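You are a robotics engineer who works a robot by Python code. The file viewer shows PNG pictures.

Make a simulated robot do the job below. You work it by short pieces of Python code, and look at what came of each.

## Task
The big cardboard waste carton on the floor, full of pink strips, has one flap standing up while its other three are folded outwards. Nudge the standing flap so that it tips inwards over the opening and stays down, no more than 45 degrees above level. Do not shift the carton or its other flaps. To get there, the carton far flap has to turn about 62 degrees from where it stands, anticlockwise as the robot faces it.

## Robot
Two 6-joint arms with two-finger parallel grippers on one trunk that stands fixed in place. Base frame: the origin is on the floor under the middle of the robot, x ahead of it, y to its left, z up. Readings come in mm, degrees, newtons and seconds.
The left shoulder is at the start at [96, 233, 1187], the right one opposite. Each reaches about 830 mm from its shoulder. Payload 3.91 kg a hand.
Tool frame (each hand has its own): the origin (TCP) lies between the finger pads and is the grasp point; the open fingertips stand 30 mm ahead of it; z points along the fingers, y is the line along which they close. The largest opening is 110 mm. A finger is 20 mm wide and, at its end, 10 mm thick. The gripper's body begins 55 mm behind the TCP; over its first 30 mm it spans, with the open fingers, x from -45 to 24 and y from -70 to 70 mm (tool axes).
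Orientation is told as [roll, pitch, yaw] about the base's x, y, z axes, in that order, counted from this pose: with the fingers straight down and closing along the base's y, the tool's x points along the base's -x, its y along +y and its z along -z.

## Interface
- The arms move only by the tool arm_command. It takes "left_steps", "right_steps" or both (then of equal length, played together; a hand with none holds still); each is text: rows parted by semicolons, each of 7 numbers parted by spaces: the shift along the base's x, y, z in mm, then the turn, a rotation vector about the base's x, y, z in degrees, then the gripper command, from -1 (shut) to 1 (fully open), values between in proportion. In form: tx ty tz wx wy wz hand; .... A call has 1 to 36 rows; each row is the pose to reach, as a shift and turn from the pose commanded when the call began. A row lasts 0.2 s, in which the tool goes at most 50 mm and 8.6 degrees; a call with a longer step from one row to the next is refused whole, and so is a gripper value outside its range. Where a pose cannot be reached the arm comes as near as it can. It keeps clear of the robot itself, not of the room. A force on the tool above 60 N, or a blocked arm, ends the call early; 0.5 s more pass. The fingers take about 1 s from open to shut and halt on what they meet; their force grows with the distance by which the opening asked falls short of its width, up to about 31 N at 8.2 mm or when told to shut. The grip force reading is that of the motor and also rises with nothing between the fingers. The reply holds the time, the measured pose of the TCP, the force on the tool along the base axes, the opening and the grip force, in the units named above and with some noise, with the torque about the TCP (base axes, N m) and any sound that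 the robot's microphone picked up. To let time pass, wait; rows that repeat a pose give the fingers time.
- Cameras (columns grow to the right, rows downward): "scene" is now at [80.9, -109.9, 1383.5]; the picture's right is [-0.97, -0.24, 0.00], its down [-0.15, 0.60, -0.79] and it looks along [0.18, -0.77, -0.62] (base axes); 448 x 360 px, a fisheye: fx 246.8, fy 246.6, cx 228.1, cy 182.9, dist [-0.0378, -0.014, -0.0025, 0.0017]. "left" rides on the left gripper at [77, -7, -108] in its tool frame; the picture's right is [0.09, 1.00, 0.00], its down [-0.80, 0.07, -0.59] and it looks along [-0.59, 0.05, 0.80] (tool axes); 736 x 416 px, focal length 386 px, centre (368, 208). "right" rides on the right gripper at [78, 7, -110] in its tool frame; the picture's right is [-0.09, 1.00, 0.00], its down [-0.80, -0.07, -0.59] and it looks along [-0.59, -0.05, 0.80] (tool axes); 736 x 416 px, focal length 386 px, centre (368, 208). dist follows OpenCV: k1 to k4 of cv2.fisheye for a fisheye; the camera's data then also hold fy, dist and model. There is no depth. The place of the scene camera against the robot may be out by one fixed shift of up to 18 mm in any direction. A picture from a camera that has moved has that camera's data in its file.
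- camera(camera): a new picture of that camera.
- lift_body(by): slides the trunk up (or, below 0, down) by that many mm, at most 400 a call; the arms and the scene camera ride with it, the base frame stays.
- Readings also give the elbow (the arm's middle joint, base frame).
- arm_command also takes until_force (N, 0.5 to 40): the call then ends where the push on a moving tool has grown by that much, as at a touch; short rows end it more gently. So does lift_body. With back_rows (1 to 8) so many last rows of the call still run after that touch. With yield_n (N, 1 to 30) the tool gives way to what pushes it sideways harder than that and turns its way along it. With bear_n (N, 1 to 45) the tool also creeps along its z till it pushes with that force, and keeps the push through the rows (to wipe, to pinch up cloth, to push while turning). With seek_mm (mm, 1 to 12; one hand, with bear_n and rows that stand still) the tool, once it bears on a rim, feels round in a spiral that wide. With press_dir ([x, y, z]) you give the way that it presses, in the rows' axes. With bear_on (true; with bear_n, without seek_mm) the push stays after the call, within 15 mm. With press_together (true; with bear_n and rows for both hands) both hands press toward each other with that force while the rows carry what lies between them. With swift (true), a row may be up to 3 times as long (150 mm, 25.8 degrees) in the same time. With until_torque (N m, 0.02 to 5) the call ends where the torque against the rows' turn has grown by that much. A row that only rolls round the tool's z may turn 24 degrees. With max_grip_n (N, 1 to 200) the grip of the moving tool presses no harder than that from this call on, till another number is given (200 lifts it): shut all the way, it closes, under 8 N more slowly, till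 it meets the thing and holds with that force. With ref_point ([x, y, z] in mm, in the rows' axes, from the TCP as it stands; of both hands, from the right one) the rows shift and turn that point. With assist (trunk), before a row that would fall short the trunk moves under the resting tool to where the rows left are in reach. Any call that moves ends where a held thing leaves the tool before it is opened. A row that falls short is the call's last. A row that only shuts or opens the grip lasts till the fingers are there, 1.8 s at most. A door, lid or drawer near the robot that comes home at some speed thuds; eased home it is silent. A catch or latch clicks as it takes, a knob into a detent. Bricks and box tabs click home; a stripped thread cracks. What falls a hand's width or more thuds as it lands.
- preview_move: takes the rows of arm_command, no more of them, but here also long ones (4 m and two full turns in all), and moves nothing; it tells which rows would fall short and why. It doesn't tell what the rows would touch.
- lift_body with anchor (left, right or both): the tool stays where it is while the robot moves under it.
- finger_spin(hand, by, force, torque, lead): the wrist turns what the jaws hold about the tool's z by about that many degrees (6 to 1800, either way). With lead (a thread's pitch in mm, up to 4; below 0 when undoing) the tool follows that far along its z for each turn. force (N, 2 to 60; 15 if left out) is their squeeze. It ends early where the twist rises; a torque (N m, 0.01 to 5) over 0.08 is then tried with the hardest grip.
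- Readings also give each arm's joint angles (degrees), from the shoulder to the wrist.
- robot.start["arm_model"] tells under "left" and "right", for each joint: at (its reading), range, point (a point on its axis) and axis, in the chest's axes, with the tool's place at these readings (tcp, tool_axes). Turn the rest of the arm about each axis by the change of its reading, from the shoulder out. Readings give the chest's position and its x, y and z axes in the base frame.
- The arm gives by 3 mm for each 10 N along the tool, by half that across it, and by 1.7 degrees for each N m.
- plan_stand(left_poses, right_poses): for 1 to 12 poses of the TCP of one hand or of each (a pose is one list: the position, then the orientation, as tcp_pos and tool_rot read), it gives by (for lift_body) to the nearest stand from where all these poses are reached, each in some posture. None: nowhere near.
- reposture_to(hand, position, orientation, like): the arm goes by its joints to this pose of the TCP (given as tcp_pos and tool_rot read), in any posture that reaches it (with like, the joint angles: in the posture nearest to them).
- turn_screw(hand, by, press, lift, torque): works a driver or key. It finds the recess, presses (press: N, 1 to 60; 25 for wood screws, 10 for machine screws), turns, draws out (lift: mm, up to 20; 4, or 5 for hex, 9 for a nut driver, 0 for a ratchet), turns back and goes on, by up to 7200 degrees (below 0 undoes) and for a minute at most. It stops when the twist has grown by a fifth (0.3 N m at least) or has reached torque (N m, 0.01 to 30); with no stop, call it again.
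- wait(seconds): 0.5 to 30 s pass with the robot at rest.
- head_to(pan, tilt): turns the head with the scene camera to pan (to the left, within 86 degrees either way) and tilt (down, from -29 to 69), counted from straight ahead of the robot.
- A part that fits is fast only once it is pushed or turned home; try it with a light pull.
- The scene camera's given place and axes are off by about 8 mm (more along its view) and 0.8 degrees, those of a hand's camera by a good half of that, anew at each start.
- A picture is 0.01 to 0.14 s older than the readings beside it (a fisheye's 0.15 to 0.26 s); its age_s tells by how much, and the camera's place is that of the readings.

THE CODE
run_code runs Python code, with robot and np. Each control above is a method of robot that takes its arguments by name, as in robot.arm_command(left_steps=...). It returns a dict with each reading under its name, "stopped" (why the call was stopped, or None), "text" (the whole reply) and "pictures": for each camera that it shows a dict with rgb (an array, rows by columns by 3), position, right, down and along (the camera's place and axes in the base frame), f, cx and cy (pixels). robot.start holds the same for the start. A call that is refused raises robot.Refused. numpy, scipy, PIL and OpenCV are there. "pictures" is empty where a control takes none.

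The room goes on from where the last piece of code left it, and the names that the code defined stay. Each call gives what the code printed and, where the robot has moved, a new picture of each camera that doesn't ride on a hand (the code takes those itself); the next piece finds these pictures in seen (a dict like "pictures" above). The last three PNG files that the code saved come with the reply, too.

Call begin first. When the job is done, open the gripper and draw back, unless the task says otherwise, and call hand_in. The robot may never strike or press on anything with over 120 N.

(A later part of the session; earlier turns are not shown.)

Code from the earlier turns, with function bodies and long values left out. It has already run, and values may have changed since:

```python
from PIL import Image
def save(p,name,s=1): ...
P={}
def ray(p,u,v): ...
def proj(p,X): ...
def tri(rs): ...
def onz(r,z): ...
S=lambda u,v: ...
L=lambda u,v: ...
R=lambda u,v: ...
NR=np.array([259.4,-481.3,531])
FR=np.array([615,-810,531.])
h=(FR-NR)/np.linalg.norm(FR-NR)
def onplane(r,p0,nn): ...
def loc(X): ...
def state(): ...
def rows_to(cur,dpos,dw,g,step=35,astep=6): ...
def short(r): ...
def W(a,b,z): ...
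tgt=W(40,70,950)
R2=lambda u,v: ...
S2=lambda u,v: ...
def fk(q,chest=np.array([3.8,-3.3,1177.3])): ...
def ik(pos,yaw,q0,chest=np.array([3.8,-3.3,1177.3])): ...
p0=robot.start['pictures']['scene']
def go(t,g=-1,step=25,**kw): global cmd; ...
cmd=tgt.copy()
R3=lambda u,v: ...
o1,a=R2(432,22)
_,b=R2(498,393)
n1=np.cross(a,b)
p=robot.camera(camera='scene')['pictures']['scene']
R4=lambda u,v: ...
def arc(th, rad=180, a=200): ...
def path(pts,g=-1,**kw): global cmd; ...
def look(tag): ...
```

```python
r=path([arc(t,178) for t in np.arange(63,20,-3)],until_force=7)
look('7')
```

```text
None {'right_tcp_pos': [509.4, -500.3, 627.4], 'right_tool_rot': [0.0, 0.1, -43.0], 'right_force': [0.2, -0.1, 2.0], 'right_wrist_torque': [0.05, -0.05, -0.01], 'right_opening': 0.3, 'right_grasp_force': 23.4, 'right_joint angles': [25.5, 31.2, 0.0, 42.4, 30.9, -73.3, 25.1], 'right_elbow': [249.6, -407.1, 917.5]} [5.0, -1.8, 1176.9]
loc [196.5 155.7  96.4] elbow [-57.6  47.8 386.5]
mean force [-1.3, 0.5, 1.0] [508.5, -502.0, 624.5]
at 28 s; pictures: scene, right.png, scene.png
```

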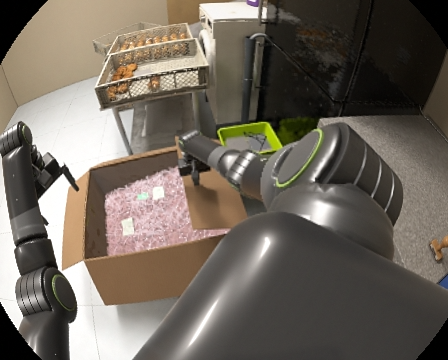

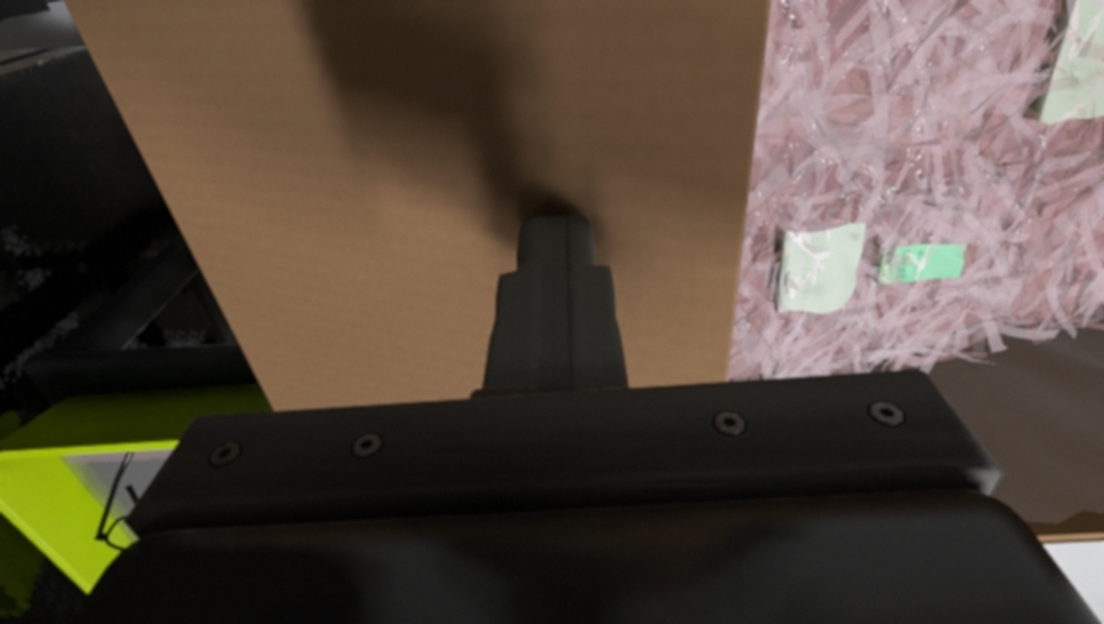

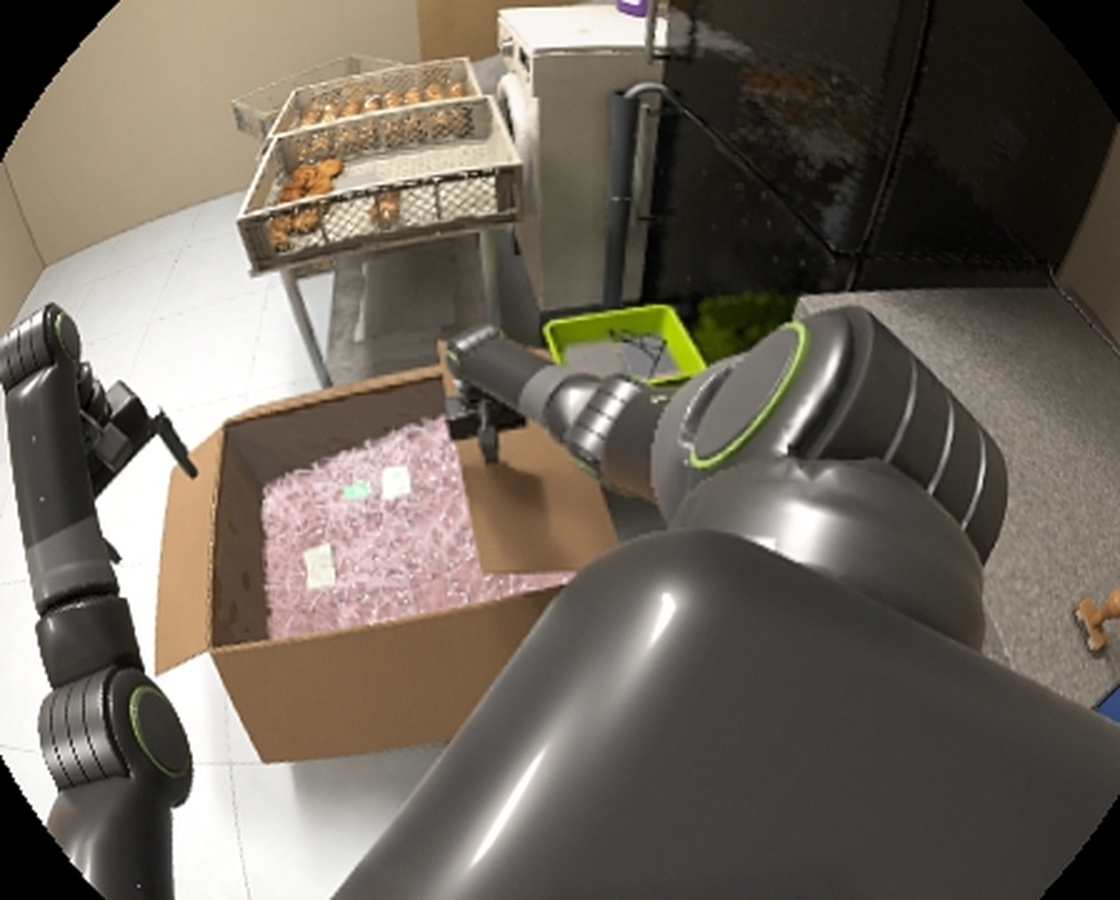

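```python
def flapang(p,u,v,s=2.5):
    X=loc(onplane(ray(p,u/s-.3,v/s-.3),NR,h));return X,round(float(np.degrees(np.arctan2(X[2],X[1]))),1),round(float(np.hypot(X[1],X[2])))
print(flapang(P['s7'],482,571))
r=path([arc(t,178) for t in np.arange(24,64,3)])
robot.wait(seconds=2)
look('8')
```

```text
(array([ -0. , 202.6, 112.2]), 29.0, 232)
None {'right_tcp_pos': [452.7, -562.4, 721.4], 'right_tool_rot': [0.0, 0.2, -43.0], 'right_force': [0.3, 0.0, -0.1], 'right_wrist_torque': [-0.01, -0.01, 0.01], 'right_opening': 0.3, 'right_grasp_force': 22.5, 'right_joint angles': [13.2, 45.8, 0.0, 67.3, 44.8, -86.7, 30.2], 'right_elbow': [172.5, -484.3, 946.2]} [5.8, -2.5, 1177.6]
loc [197.   71.7 190.4] elbow [-61.8 -61.2 415.2]
mean force [-1.1, 0.6, -0.5] [453.2, -562.4, 721.0]
at 34 s; pictures: scene, right.png, scene.png
```

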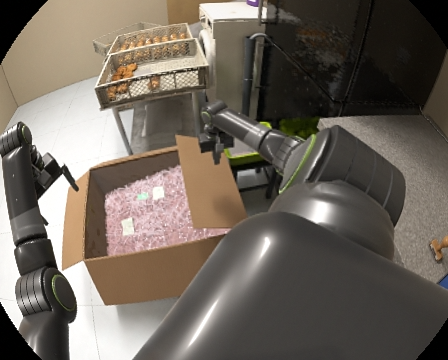

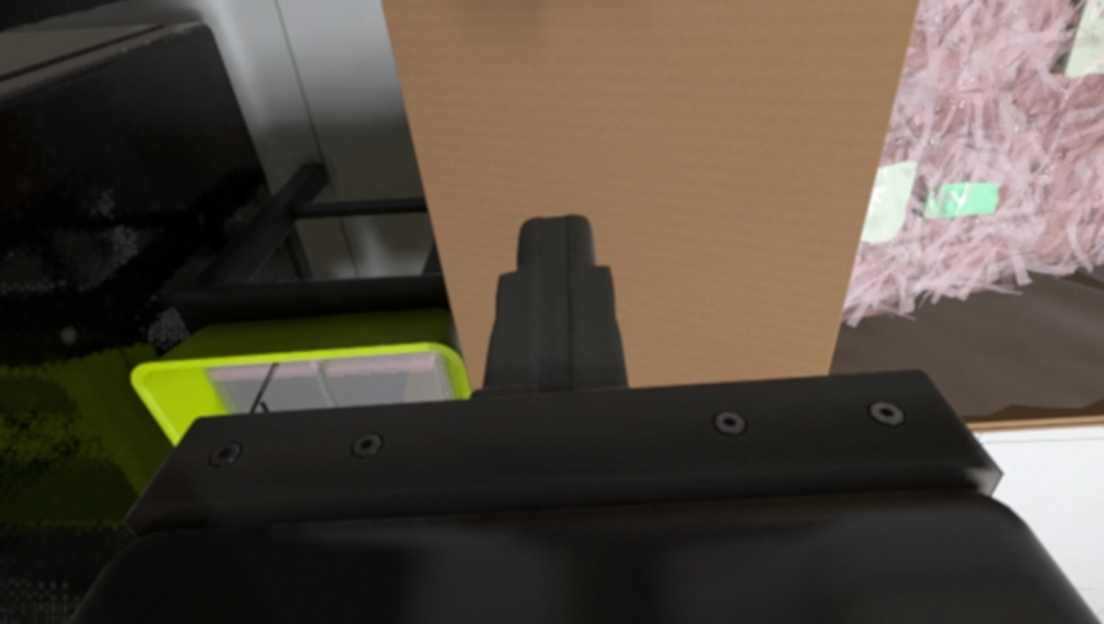

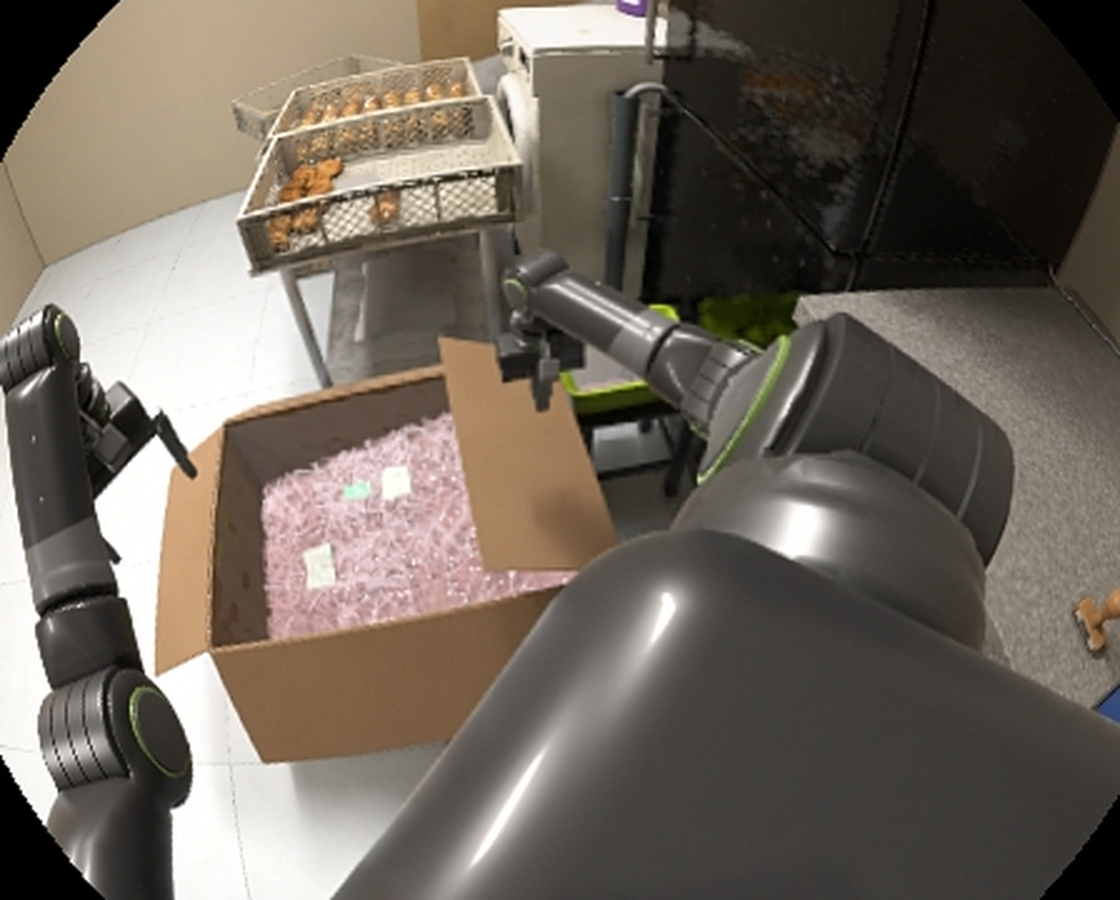

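```python
print(flapang(P['s8'],484,568))
r=go(W(200,72,800))
r=go(W(200,300,800))
robot.wait(seconds=8)
look('9')
```

```text
(array([ -0. , 198.8, 119.1]), 30.9, 232)
None {'right_tcp_pos': [452.1, -562.5, 800.5], 'right_tool_rot': [0.0, 0.2, -43.0], 'right_force': [-0.2, 0.2, 0.7], 'right_wrist_torque': [0.0, 0.01, 0.01], 'right_opening': 0.3, 'right_grasp_force': 22.9, 'right_joint angles': [12.5, 53.4, 0.0, 78.6, 52.3, -95.1, 36.9], 'right_elbow': [162.5, -511.7, 979.9]} [5.9, -2.6, 1177.5]
loc [196.6  71.2 269.5] elbow [-50.5 -88.1 448.9]
None {'right_tcp_pos': [608.7, -397.2, 801.6], 'right_tool_rot': [0.0, 0.2, -43.0], 'right_force': [0.3, 0.0, -0.5], 'right_wrist_torque': [0.01, 0.07, 0.0], 'right_opening': 0.3, 'right_grasp_force': 23.0, 'right_joint angles': [38.2, 27.0, 0.0, 62.4, 24.7, -102.1, 40.1], 'right_elbow': [317.6, -368.7, 952.1]} [6.4, -2.7, 1176.4]
loc [199.4 298.9 270.6] elbow [-33.7 122.2 421.1]
mean force [-0.1, -0.1, -0.2] [607.6, -396.2, 801.4]
at 46 s; pictures: scene, right.png, scene.png
```

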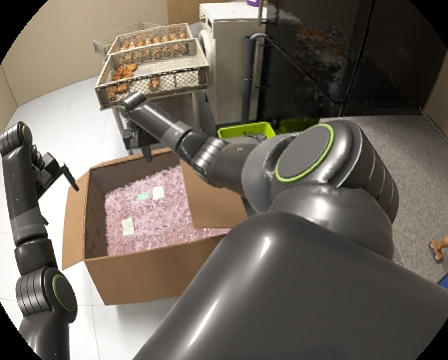

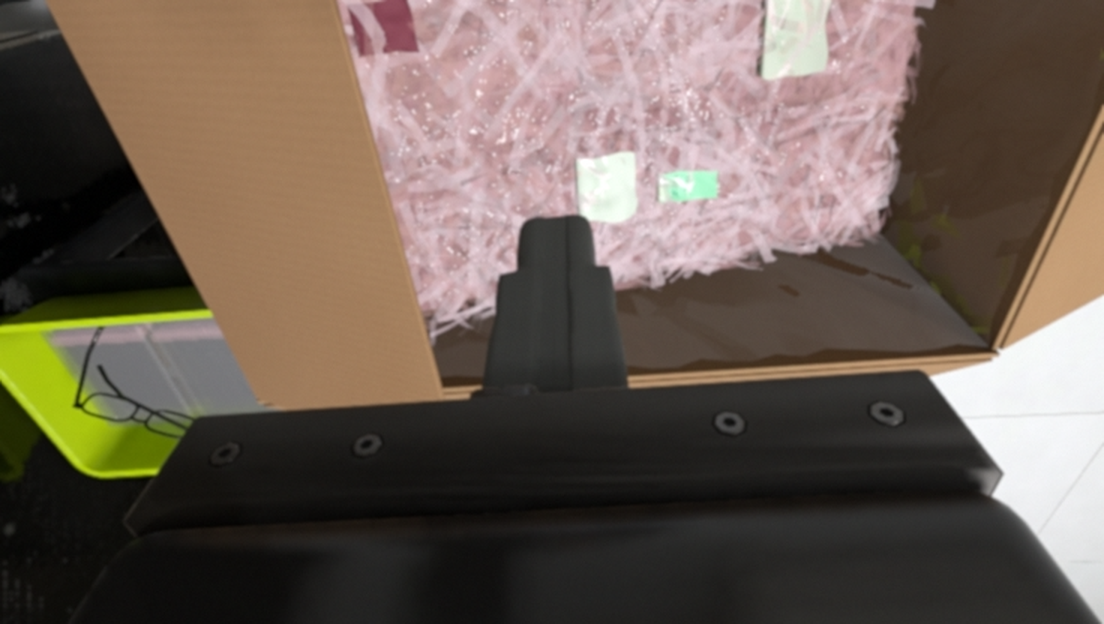

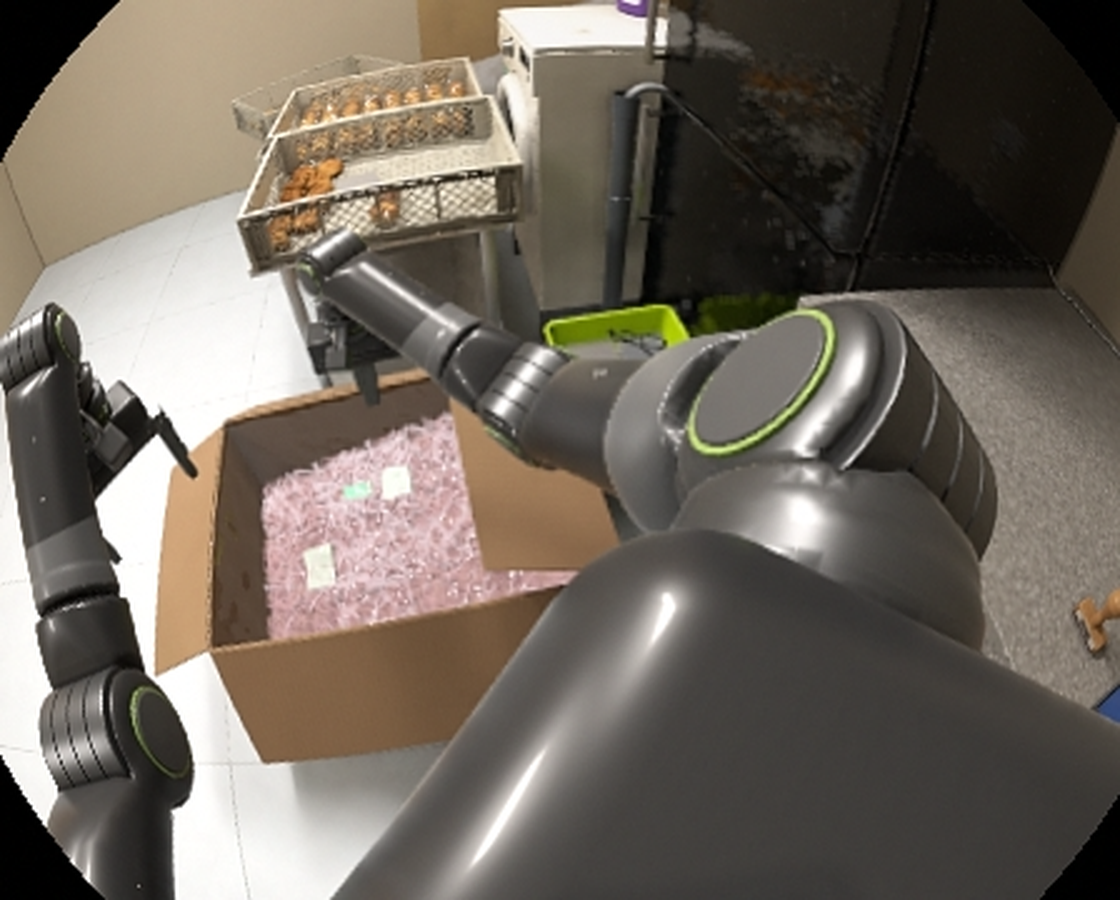

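```python
def RR(tag): return lambda u,v:ray(P[tag],u/1.5,v/1.5)
def line(tagA,A,tagB,B):
    o,a=RR(tagA)(*A[0]);_,b=RR(tagA)(*A[1]);nn=np.cross(a,b)
    return np.array([loc(onplane(RR(tagB)(*uv),o,nn)) for uv in B])
E=line('r8',[(918,0),(830,372)],'r9',[(336,0),(441,385)]);print('edge',E)
H=line('r8',[(381,0),(455,330)],'r9',[(75,0),(258,400)]);print('hinge',H)
H2=line('r4',[(577,0),(590,210)],'r9',[(75,0),(258,400)]);print('hinge',H2)
d=E.mean(0)-H.mean(0);print(np.degrees(np.arctan2(d[2],d[1])),np.hypot(d[1],d[2]))
d=np.array([0,10.7,209])-H.mean(0);print('start',np.degrees(np.arctan2(d[2],d[1])),np.hypot(d[1],d[2]))
print(flapang(P['s9'],484,568))
```

```text
edge [[154.8 202.4  74.4]
 [398.1 202.8  80.1]]
hinge [[153.2 -18.7 -59.8]
 [495.7 -13.9 -22.8]]
hinge [[153.4 -20.4 -62. ]
 [503.3 -20.4 -31. ]]
28.438712444267708 248.94037940840377
start 83.8432787812885 251.752040706724
(array([ -0. , 199.5, 119.1]), 30.8, 232)
at 46 s; pictures: none, as the robot has not moved
```

```python
r=go(W(200,140,780))
r=go(arc(36,178))
r=path([arc(t,178) for t in np.arange(33,14,-2)],until_force=7)
robot.wait(seconds=1)
r=path([arc(t,178) for t in np.arange(18,50,3)])
r=go(W(200,110,800))
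robot.wait(seconds=1)
look('10')
```

```text
None {'right_tcp_pos': [498.3, -511.4, 779.1], 'right_tool_rot': [0.0, 0.2, -43.0], 'right_force': [-0.7, 0.2, 0.3], 'right_wrist_torque': [0.03, 0.01, 0.04], 'right_opening': 0.3, 'right_grasp_force': 22.7, 'right_joint angles': [19.7, 43.5, 0.0, 75.2, 41.9, -98.0, 37.7], 'right_elbow': [209.1, -467.4, 948.5]} [6.0, -3.1, 1176.4]
loc [195.9 140.1 248.1] elbow [-46.4 -23.9 417.5]
None {'right_tcp_pos': [497.0, -516.9, 667.1], 'right_tool_rot': [0.0, 0.2, -43.1], 'right_force': [0.1, 1.0, 0.3], 'right_wrist_torque': [0.02, -0.01, -0.02], 'right_opening': 0.3, 'right_grasp_force': 22.5, 'right_joint angles': [20.9, 35.5, 0.0, 54.6, 34.4, -81.0, 28.0], 'right_elbow': [220.6, -430.9, 920.3]} [4.8, -3.3, 1177.9]
loc [198.6 135.1 136.1] elbow [-62.7  10.7 389.3]
None {'right_tcp_pos': [513.8, -496.9, 606.9], 'right_tool_rot': [-0.1, 0.3, -43.1], 'right_force': [-2.5, -0.4, 0.7], 'right_wrist_torque': [-0.05, 0.08, 0.04], 'right_opening': 0.3, 'right_grasp_force': 22.4, 'right_joint angles': [28.7, 29.7, 0.0, 33.6, 29.9, -68.3, 22.7], 'right_elbow': [267.1, -398.0, 924.0]} [4.8, -3.1, 1177.8]
loc [197.4 161.2  75.9] elbow [-50.9  66.4 393. ]
None {'right_tcp_pos': [477.3, -534.7, 695.2], 'right_tool_rot': [0.0, 0.2, -43.1], 'right_force': [-0.2, -0.3, -0.2], 'right_wrist_torque': [-0.04, 0.0, 0.02], 'right_opening': 0.3, 'right_grasp_force': 22.8, 'right_joint angles': [17.1, 39.9, 0.0, 62.3, 38.7, -85.0, 29.7], 'right_elbow': [195.3, -454.7, 928.2]} [4.5, -3.5, 1177.9]
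loc [196.3 108.7 164.2] elbow [-65.1 -24.  397.2]
None {'right_tcp_pos': [477.9, -535.6, 802.7], 'right_tool_rot': [0.0, 0.2, -43.1], 'right_force': [0.7, 0.9, 0.1], 'right_wrist_torque': [-0.03, 0.03, 0.01], 'right_opening': 0.3, 'right_grasp_force': 23.0, 'right_joint angles': [16.9, 49.1, 0.0, 78.2, 47.8, -98.4, 38.2], 'right_elbow': [189.3, -494.6, 967.6]} [4.7, -3.7, 1177.8]
loc [197.3 108.4 271.7] elbow [-42.4 -57.3 436.6]
mean force [-0.2, -0.2, 0.2] [477.7, -535.7, 802.5]
at 61 s; pictures: scene, right.png, scene.png
```

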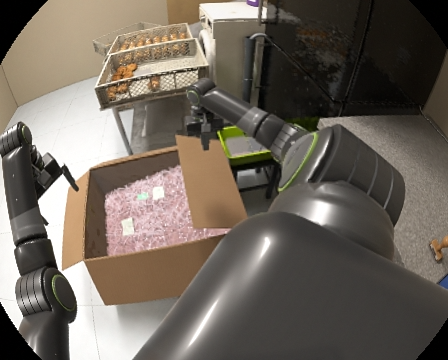

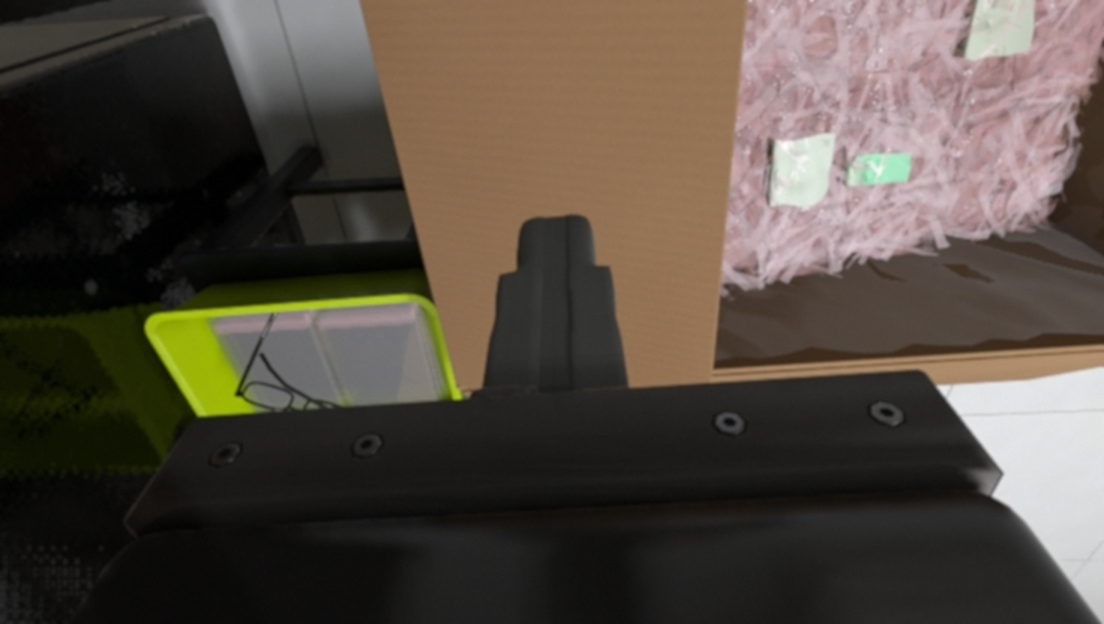

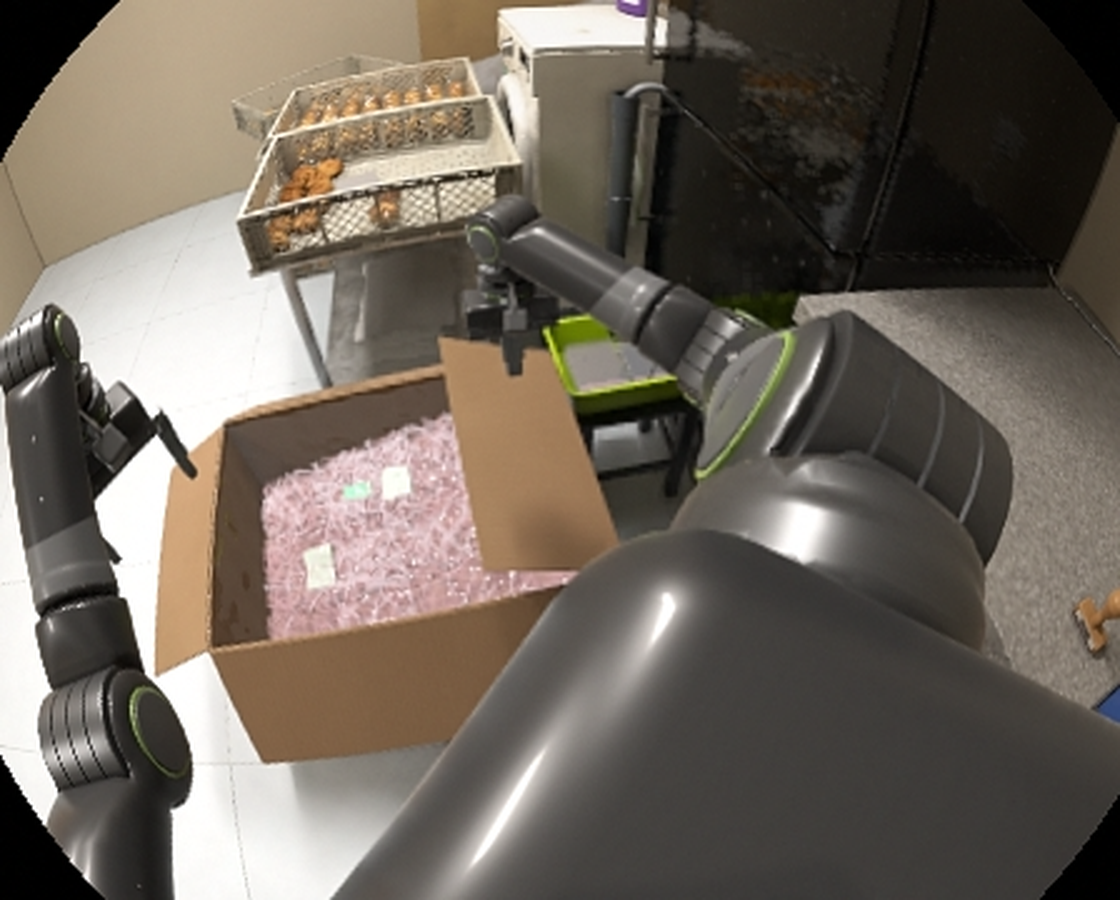

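```python
r=go(W(60,90,940),g=1)
robot.wait(seconds=10)
look('11')
print(r['right_opening'])
a=P['s2']['rgb'].astype(float);b=P['s11']['rgb'].astype(float)
Image.fromarray(((a+b)/2).astype(np.uint8)).resize((1120,900),Image.LANCZOS).save('blend.png')
```

```text
None {'right_tcp_pos': [362.6, -454.9, 944.1], 'right_tool_rot': [-0.1, 0.3, -42.9], 'right_force': [-0.1, -0.7, -0.3], 'right_wrist_torque': [0.01, 0.03, -0.02], 'right_opening': 109.6, 'right_grasp_force': 0.2, 'right_joint angles': [-0.8, 80.2, 0.0, 120.5, 81.2, -94.3, 72.9], 'right_elbow': [98.2, -579.5, 1117.8]} [4.8, -3.9, 1177.2]
loc [ 57.9  89.4 413.1] elbow [ -51.7 -181.5  586.8]
mean force [-0.8, -0.6, 0.3] [362.7, -454.8, 944.2]
109.6
at 74 s; pictures: scene, right.png, scene.png, blend.png
```

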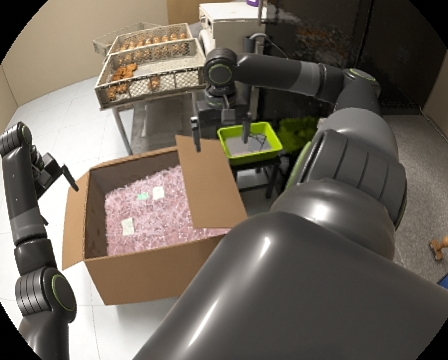

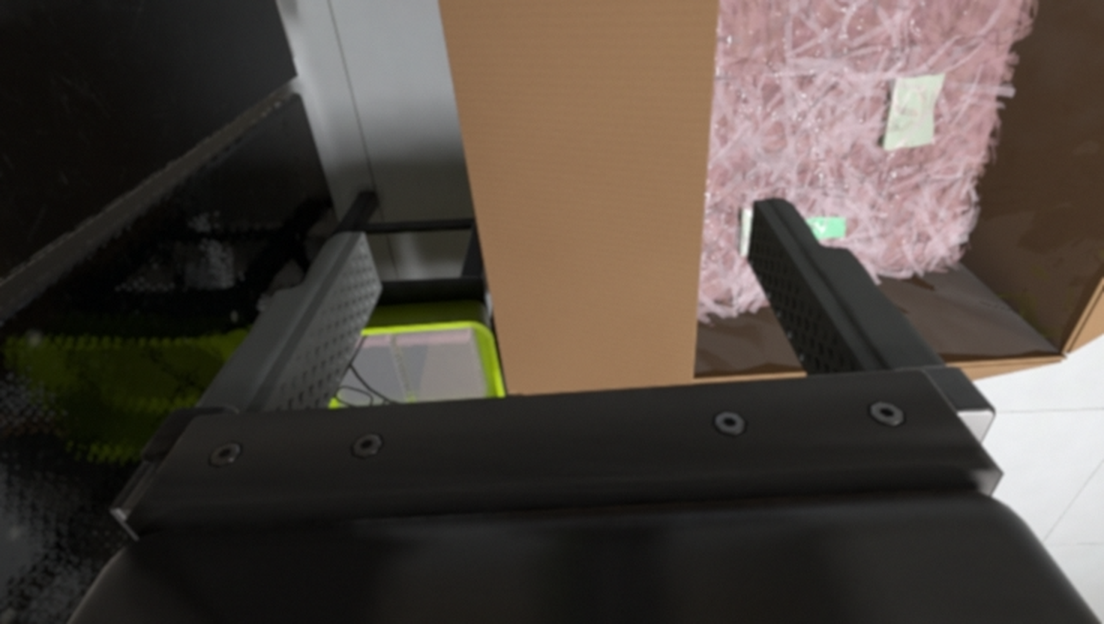

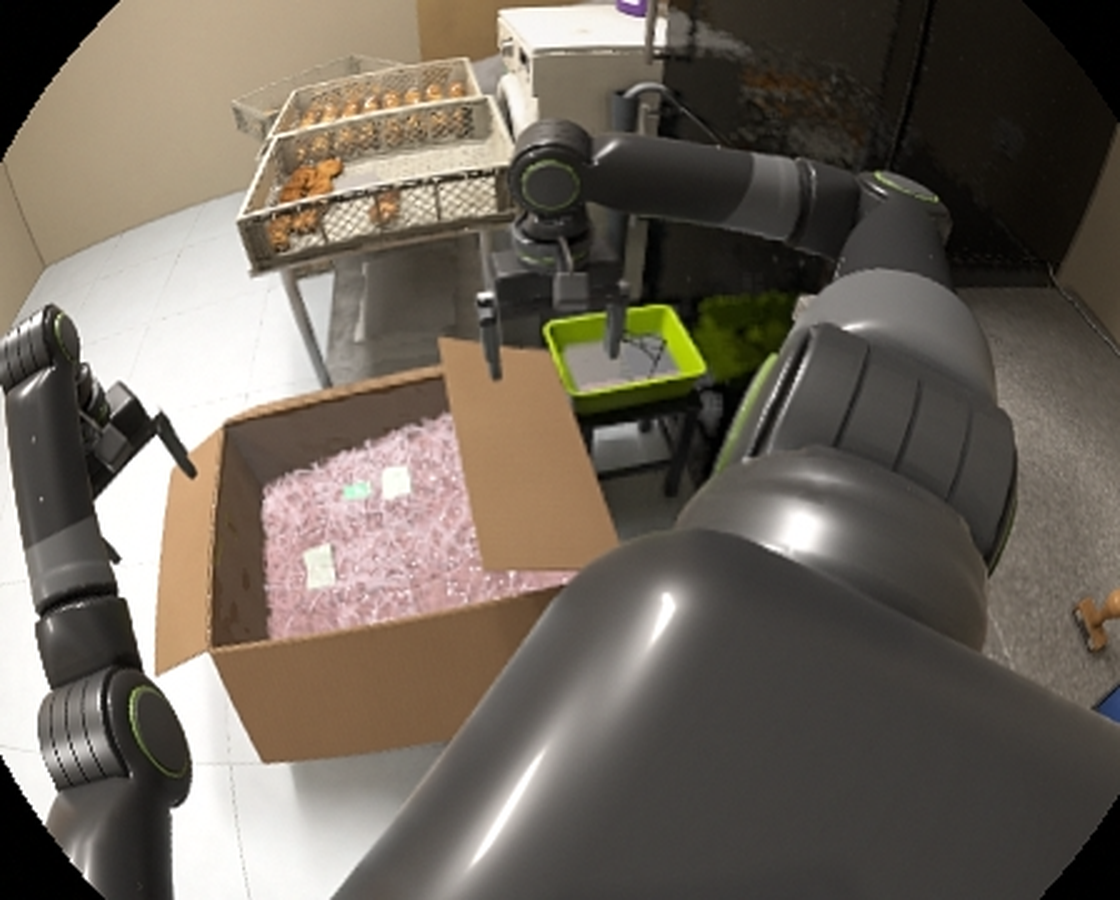

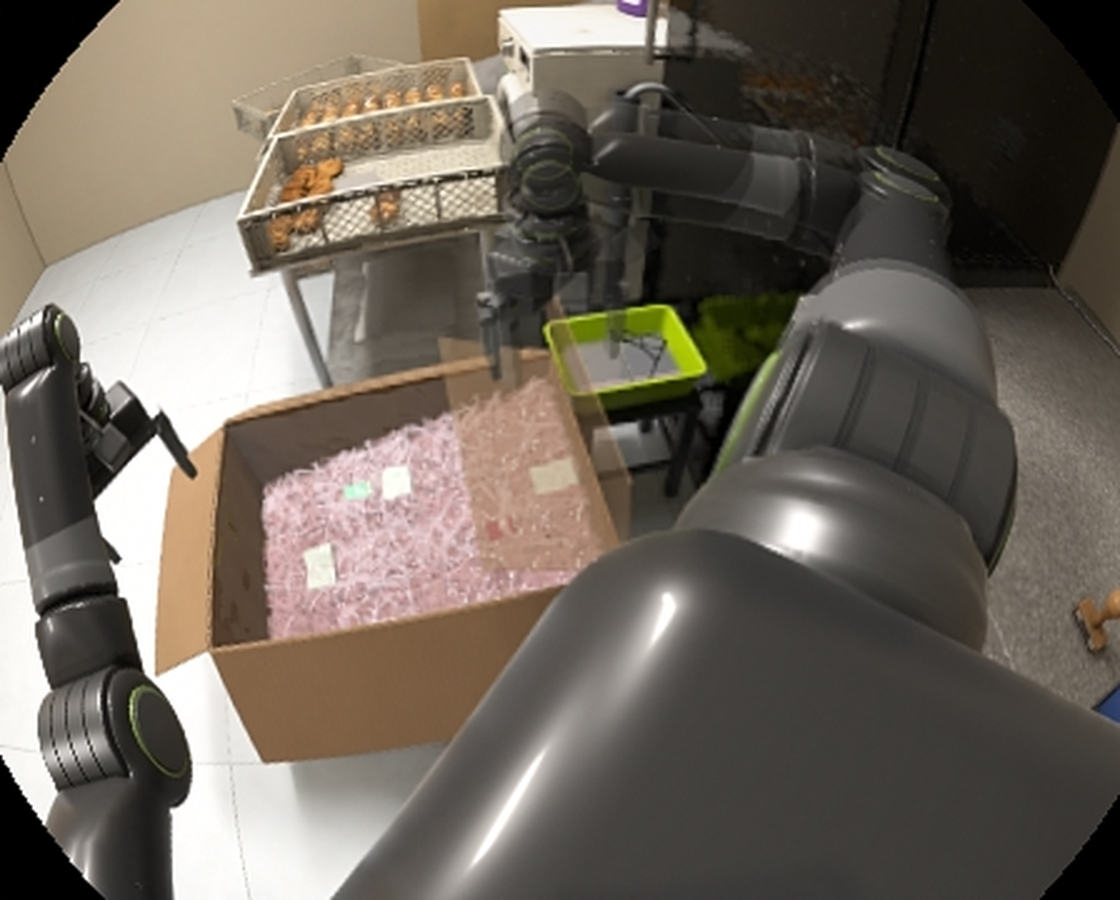

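Request:
hand_in()

```text
Handed in.
```

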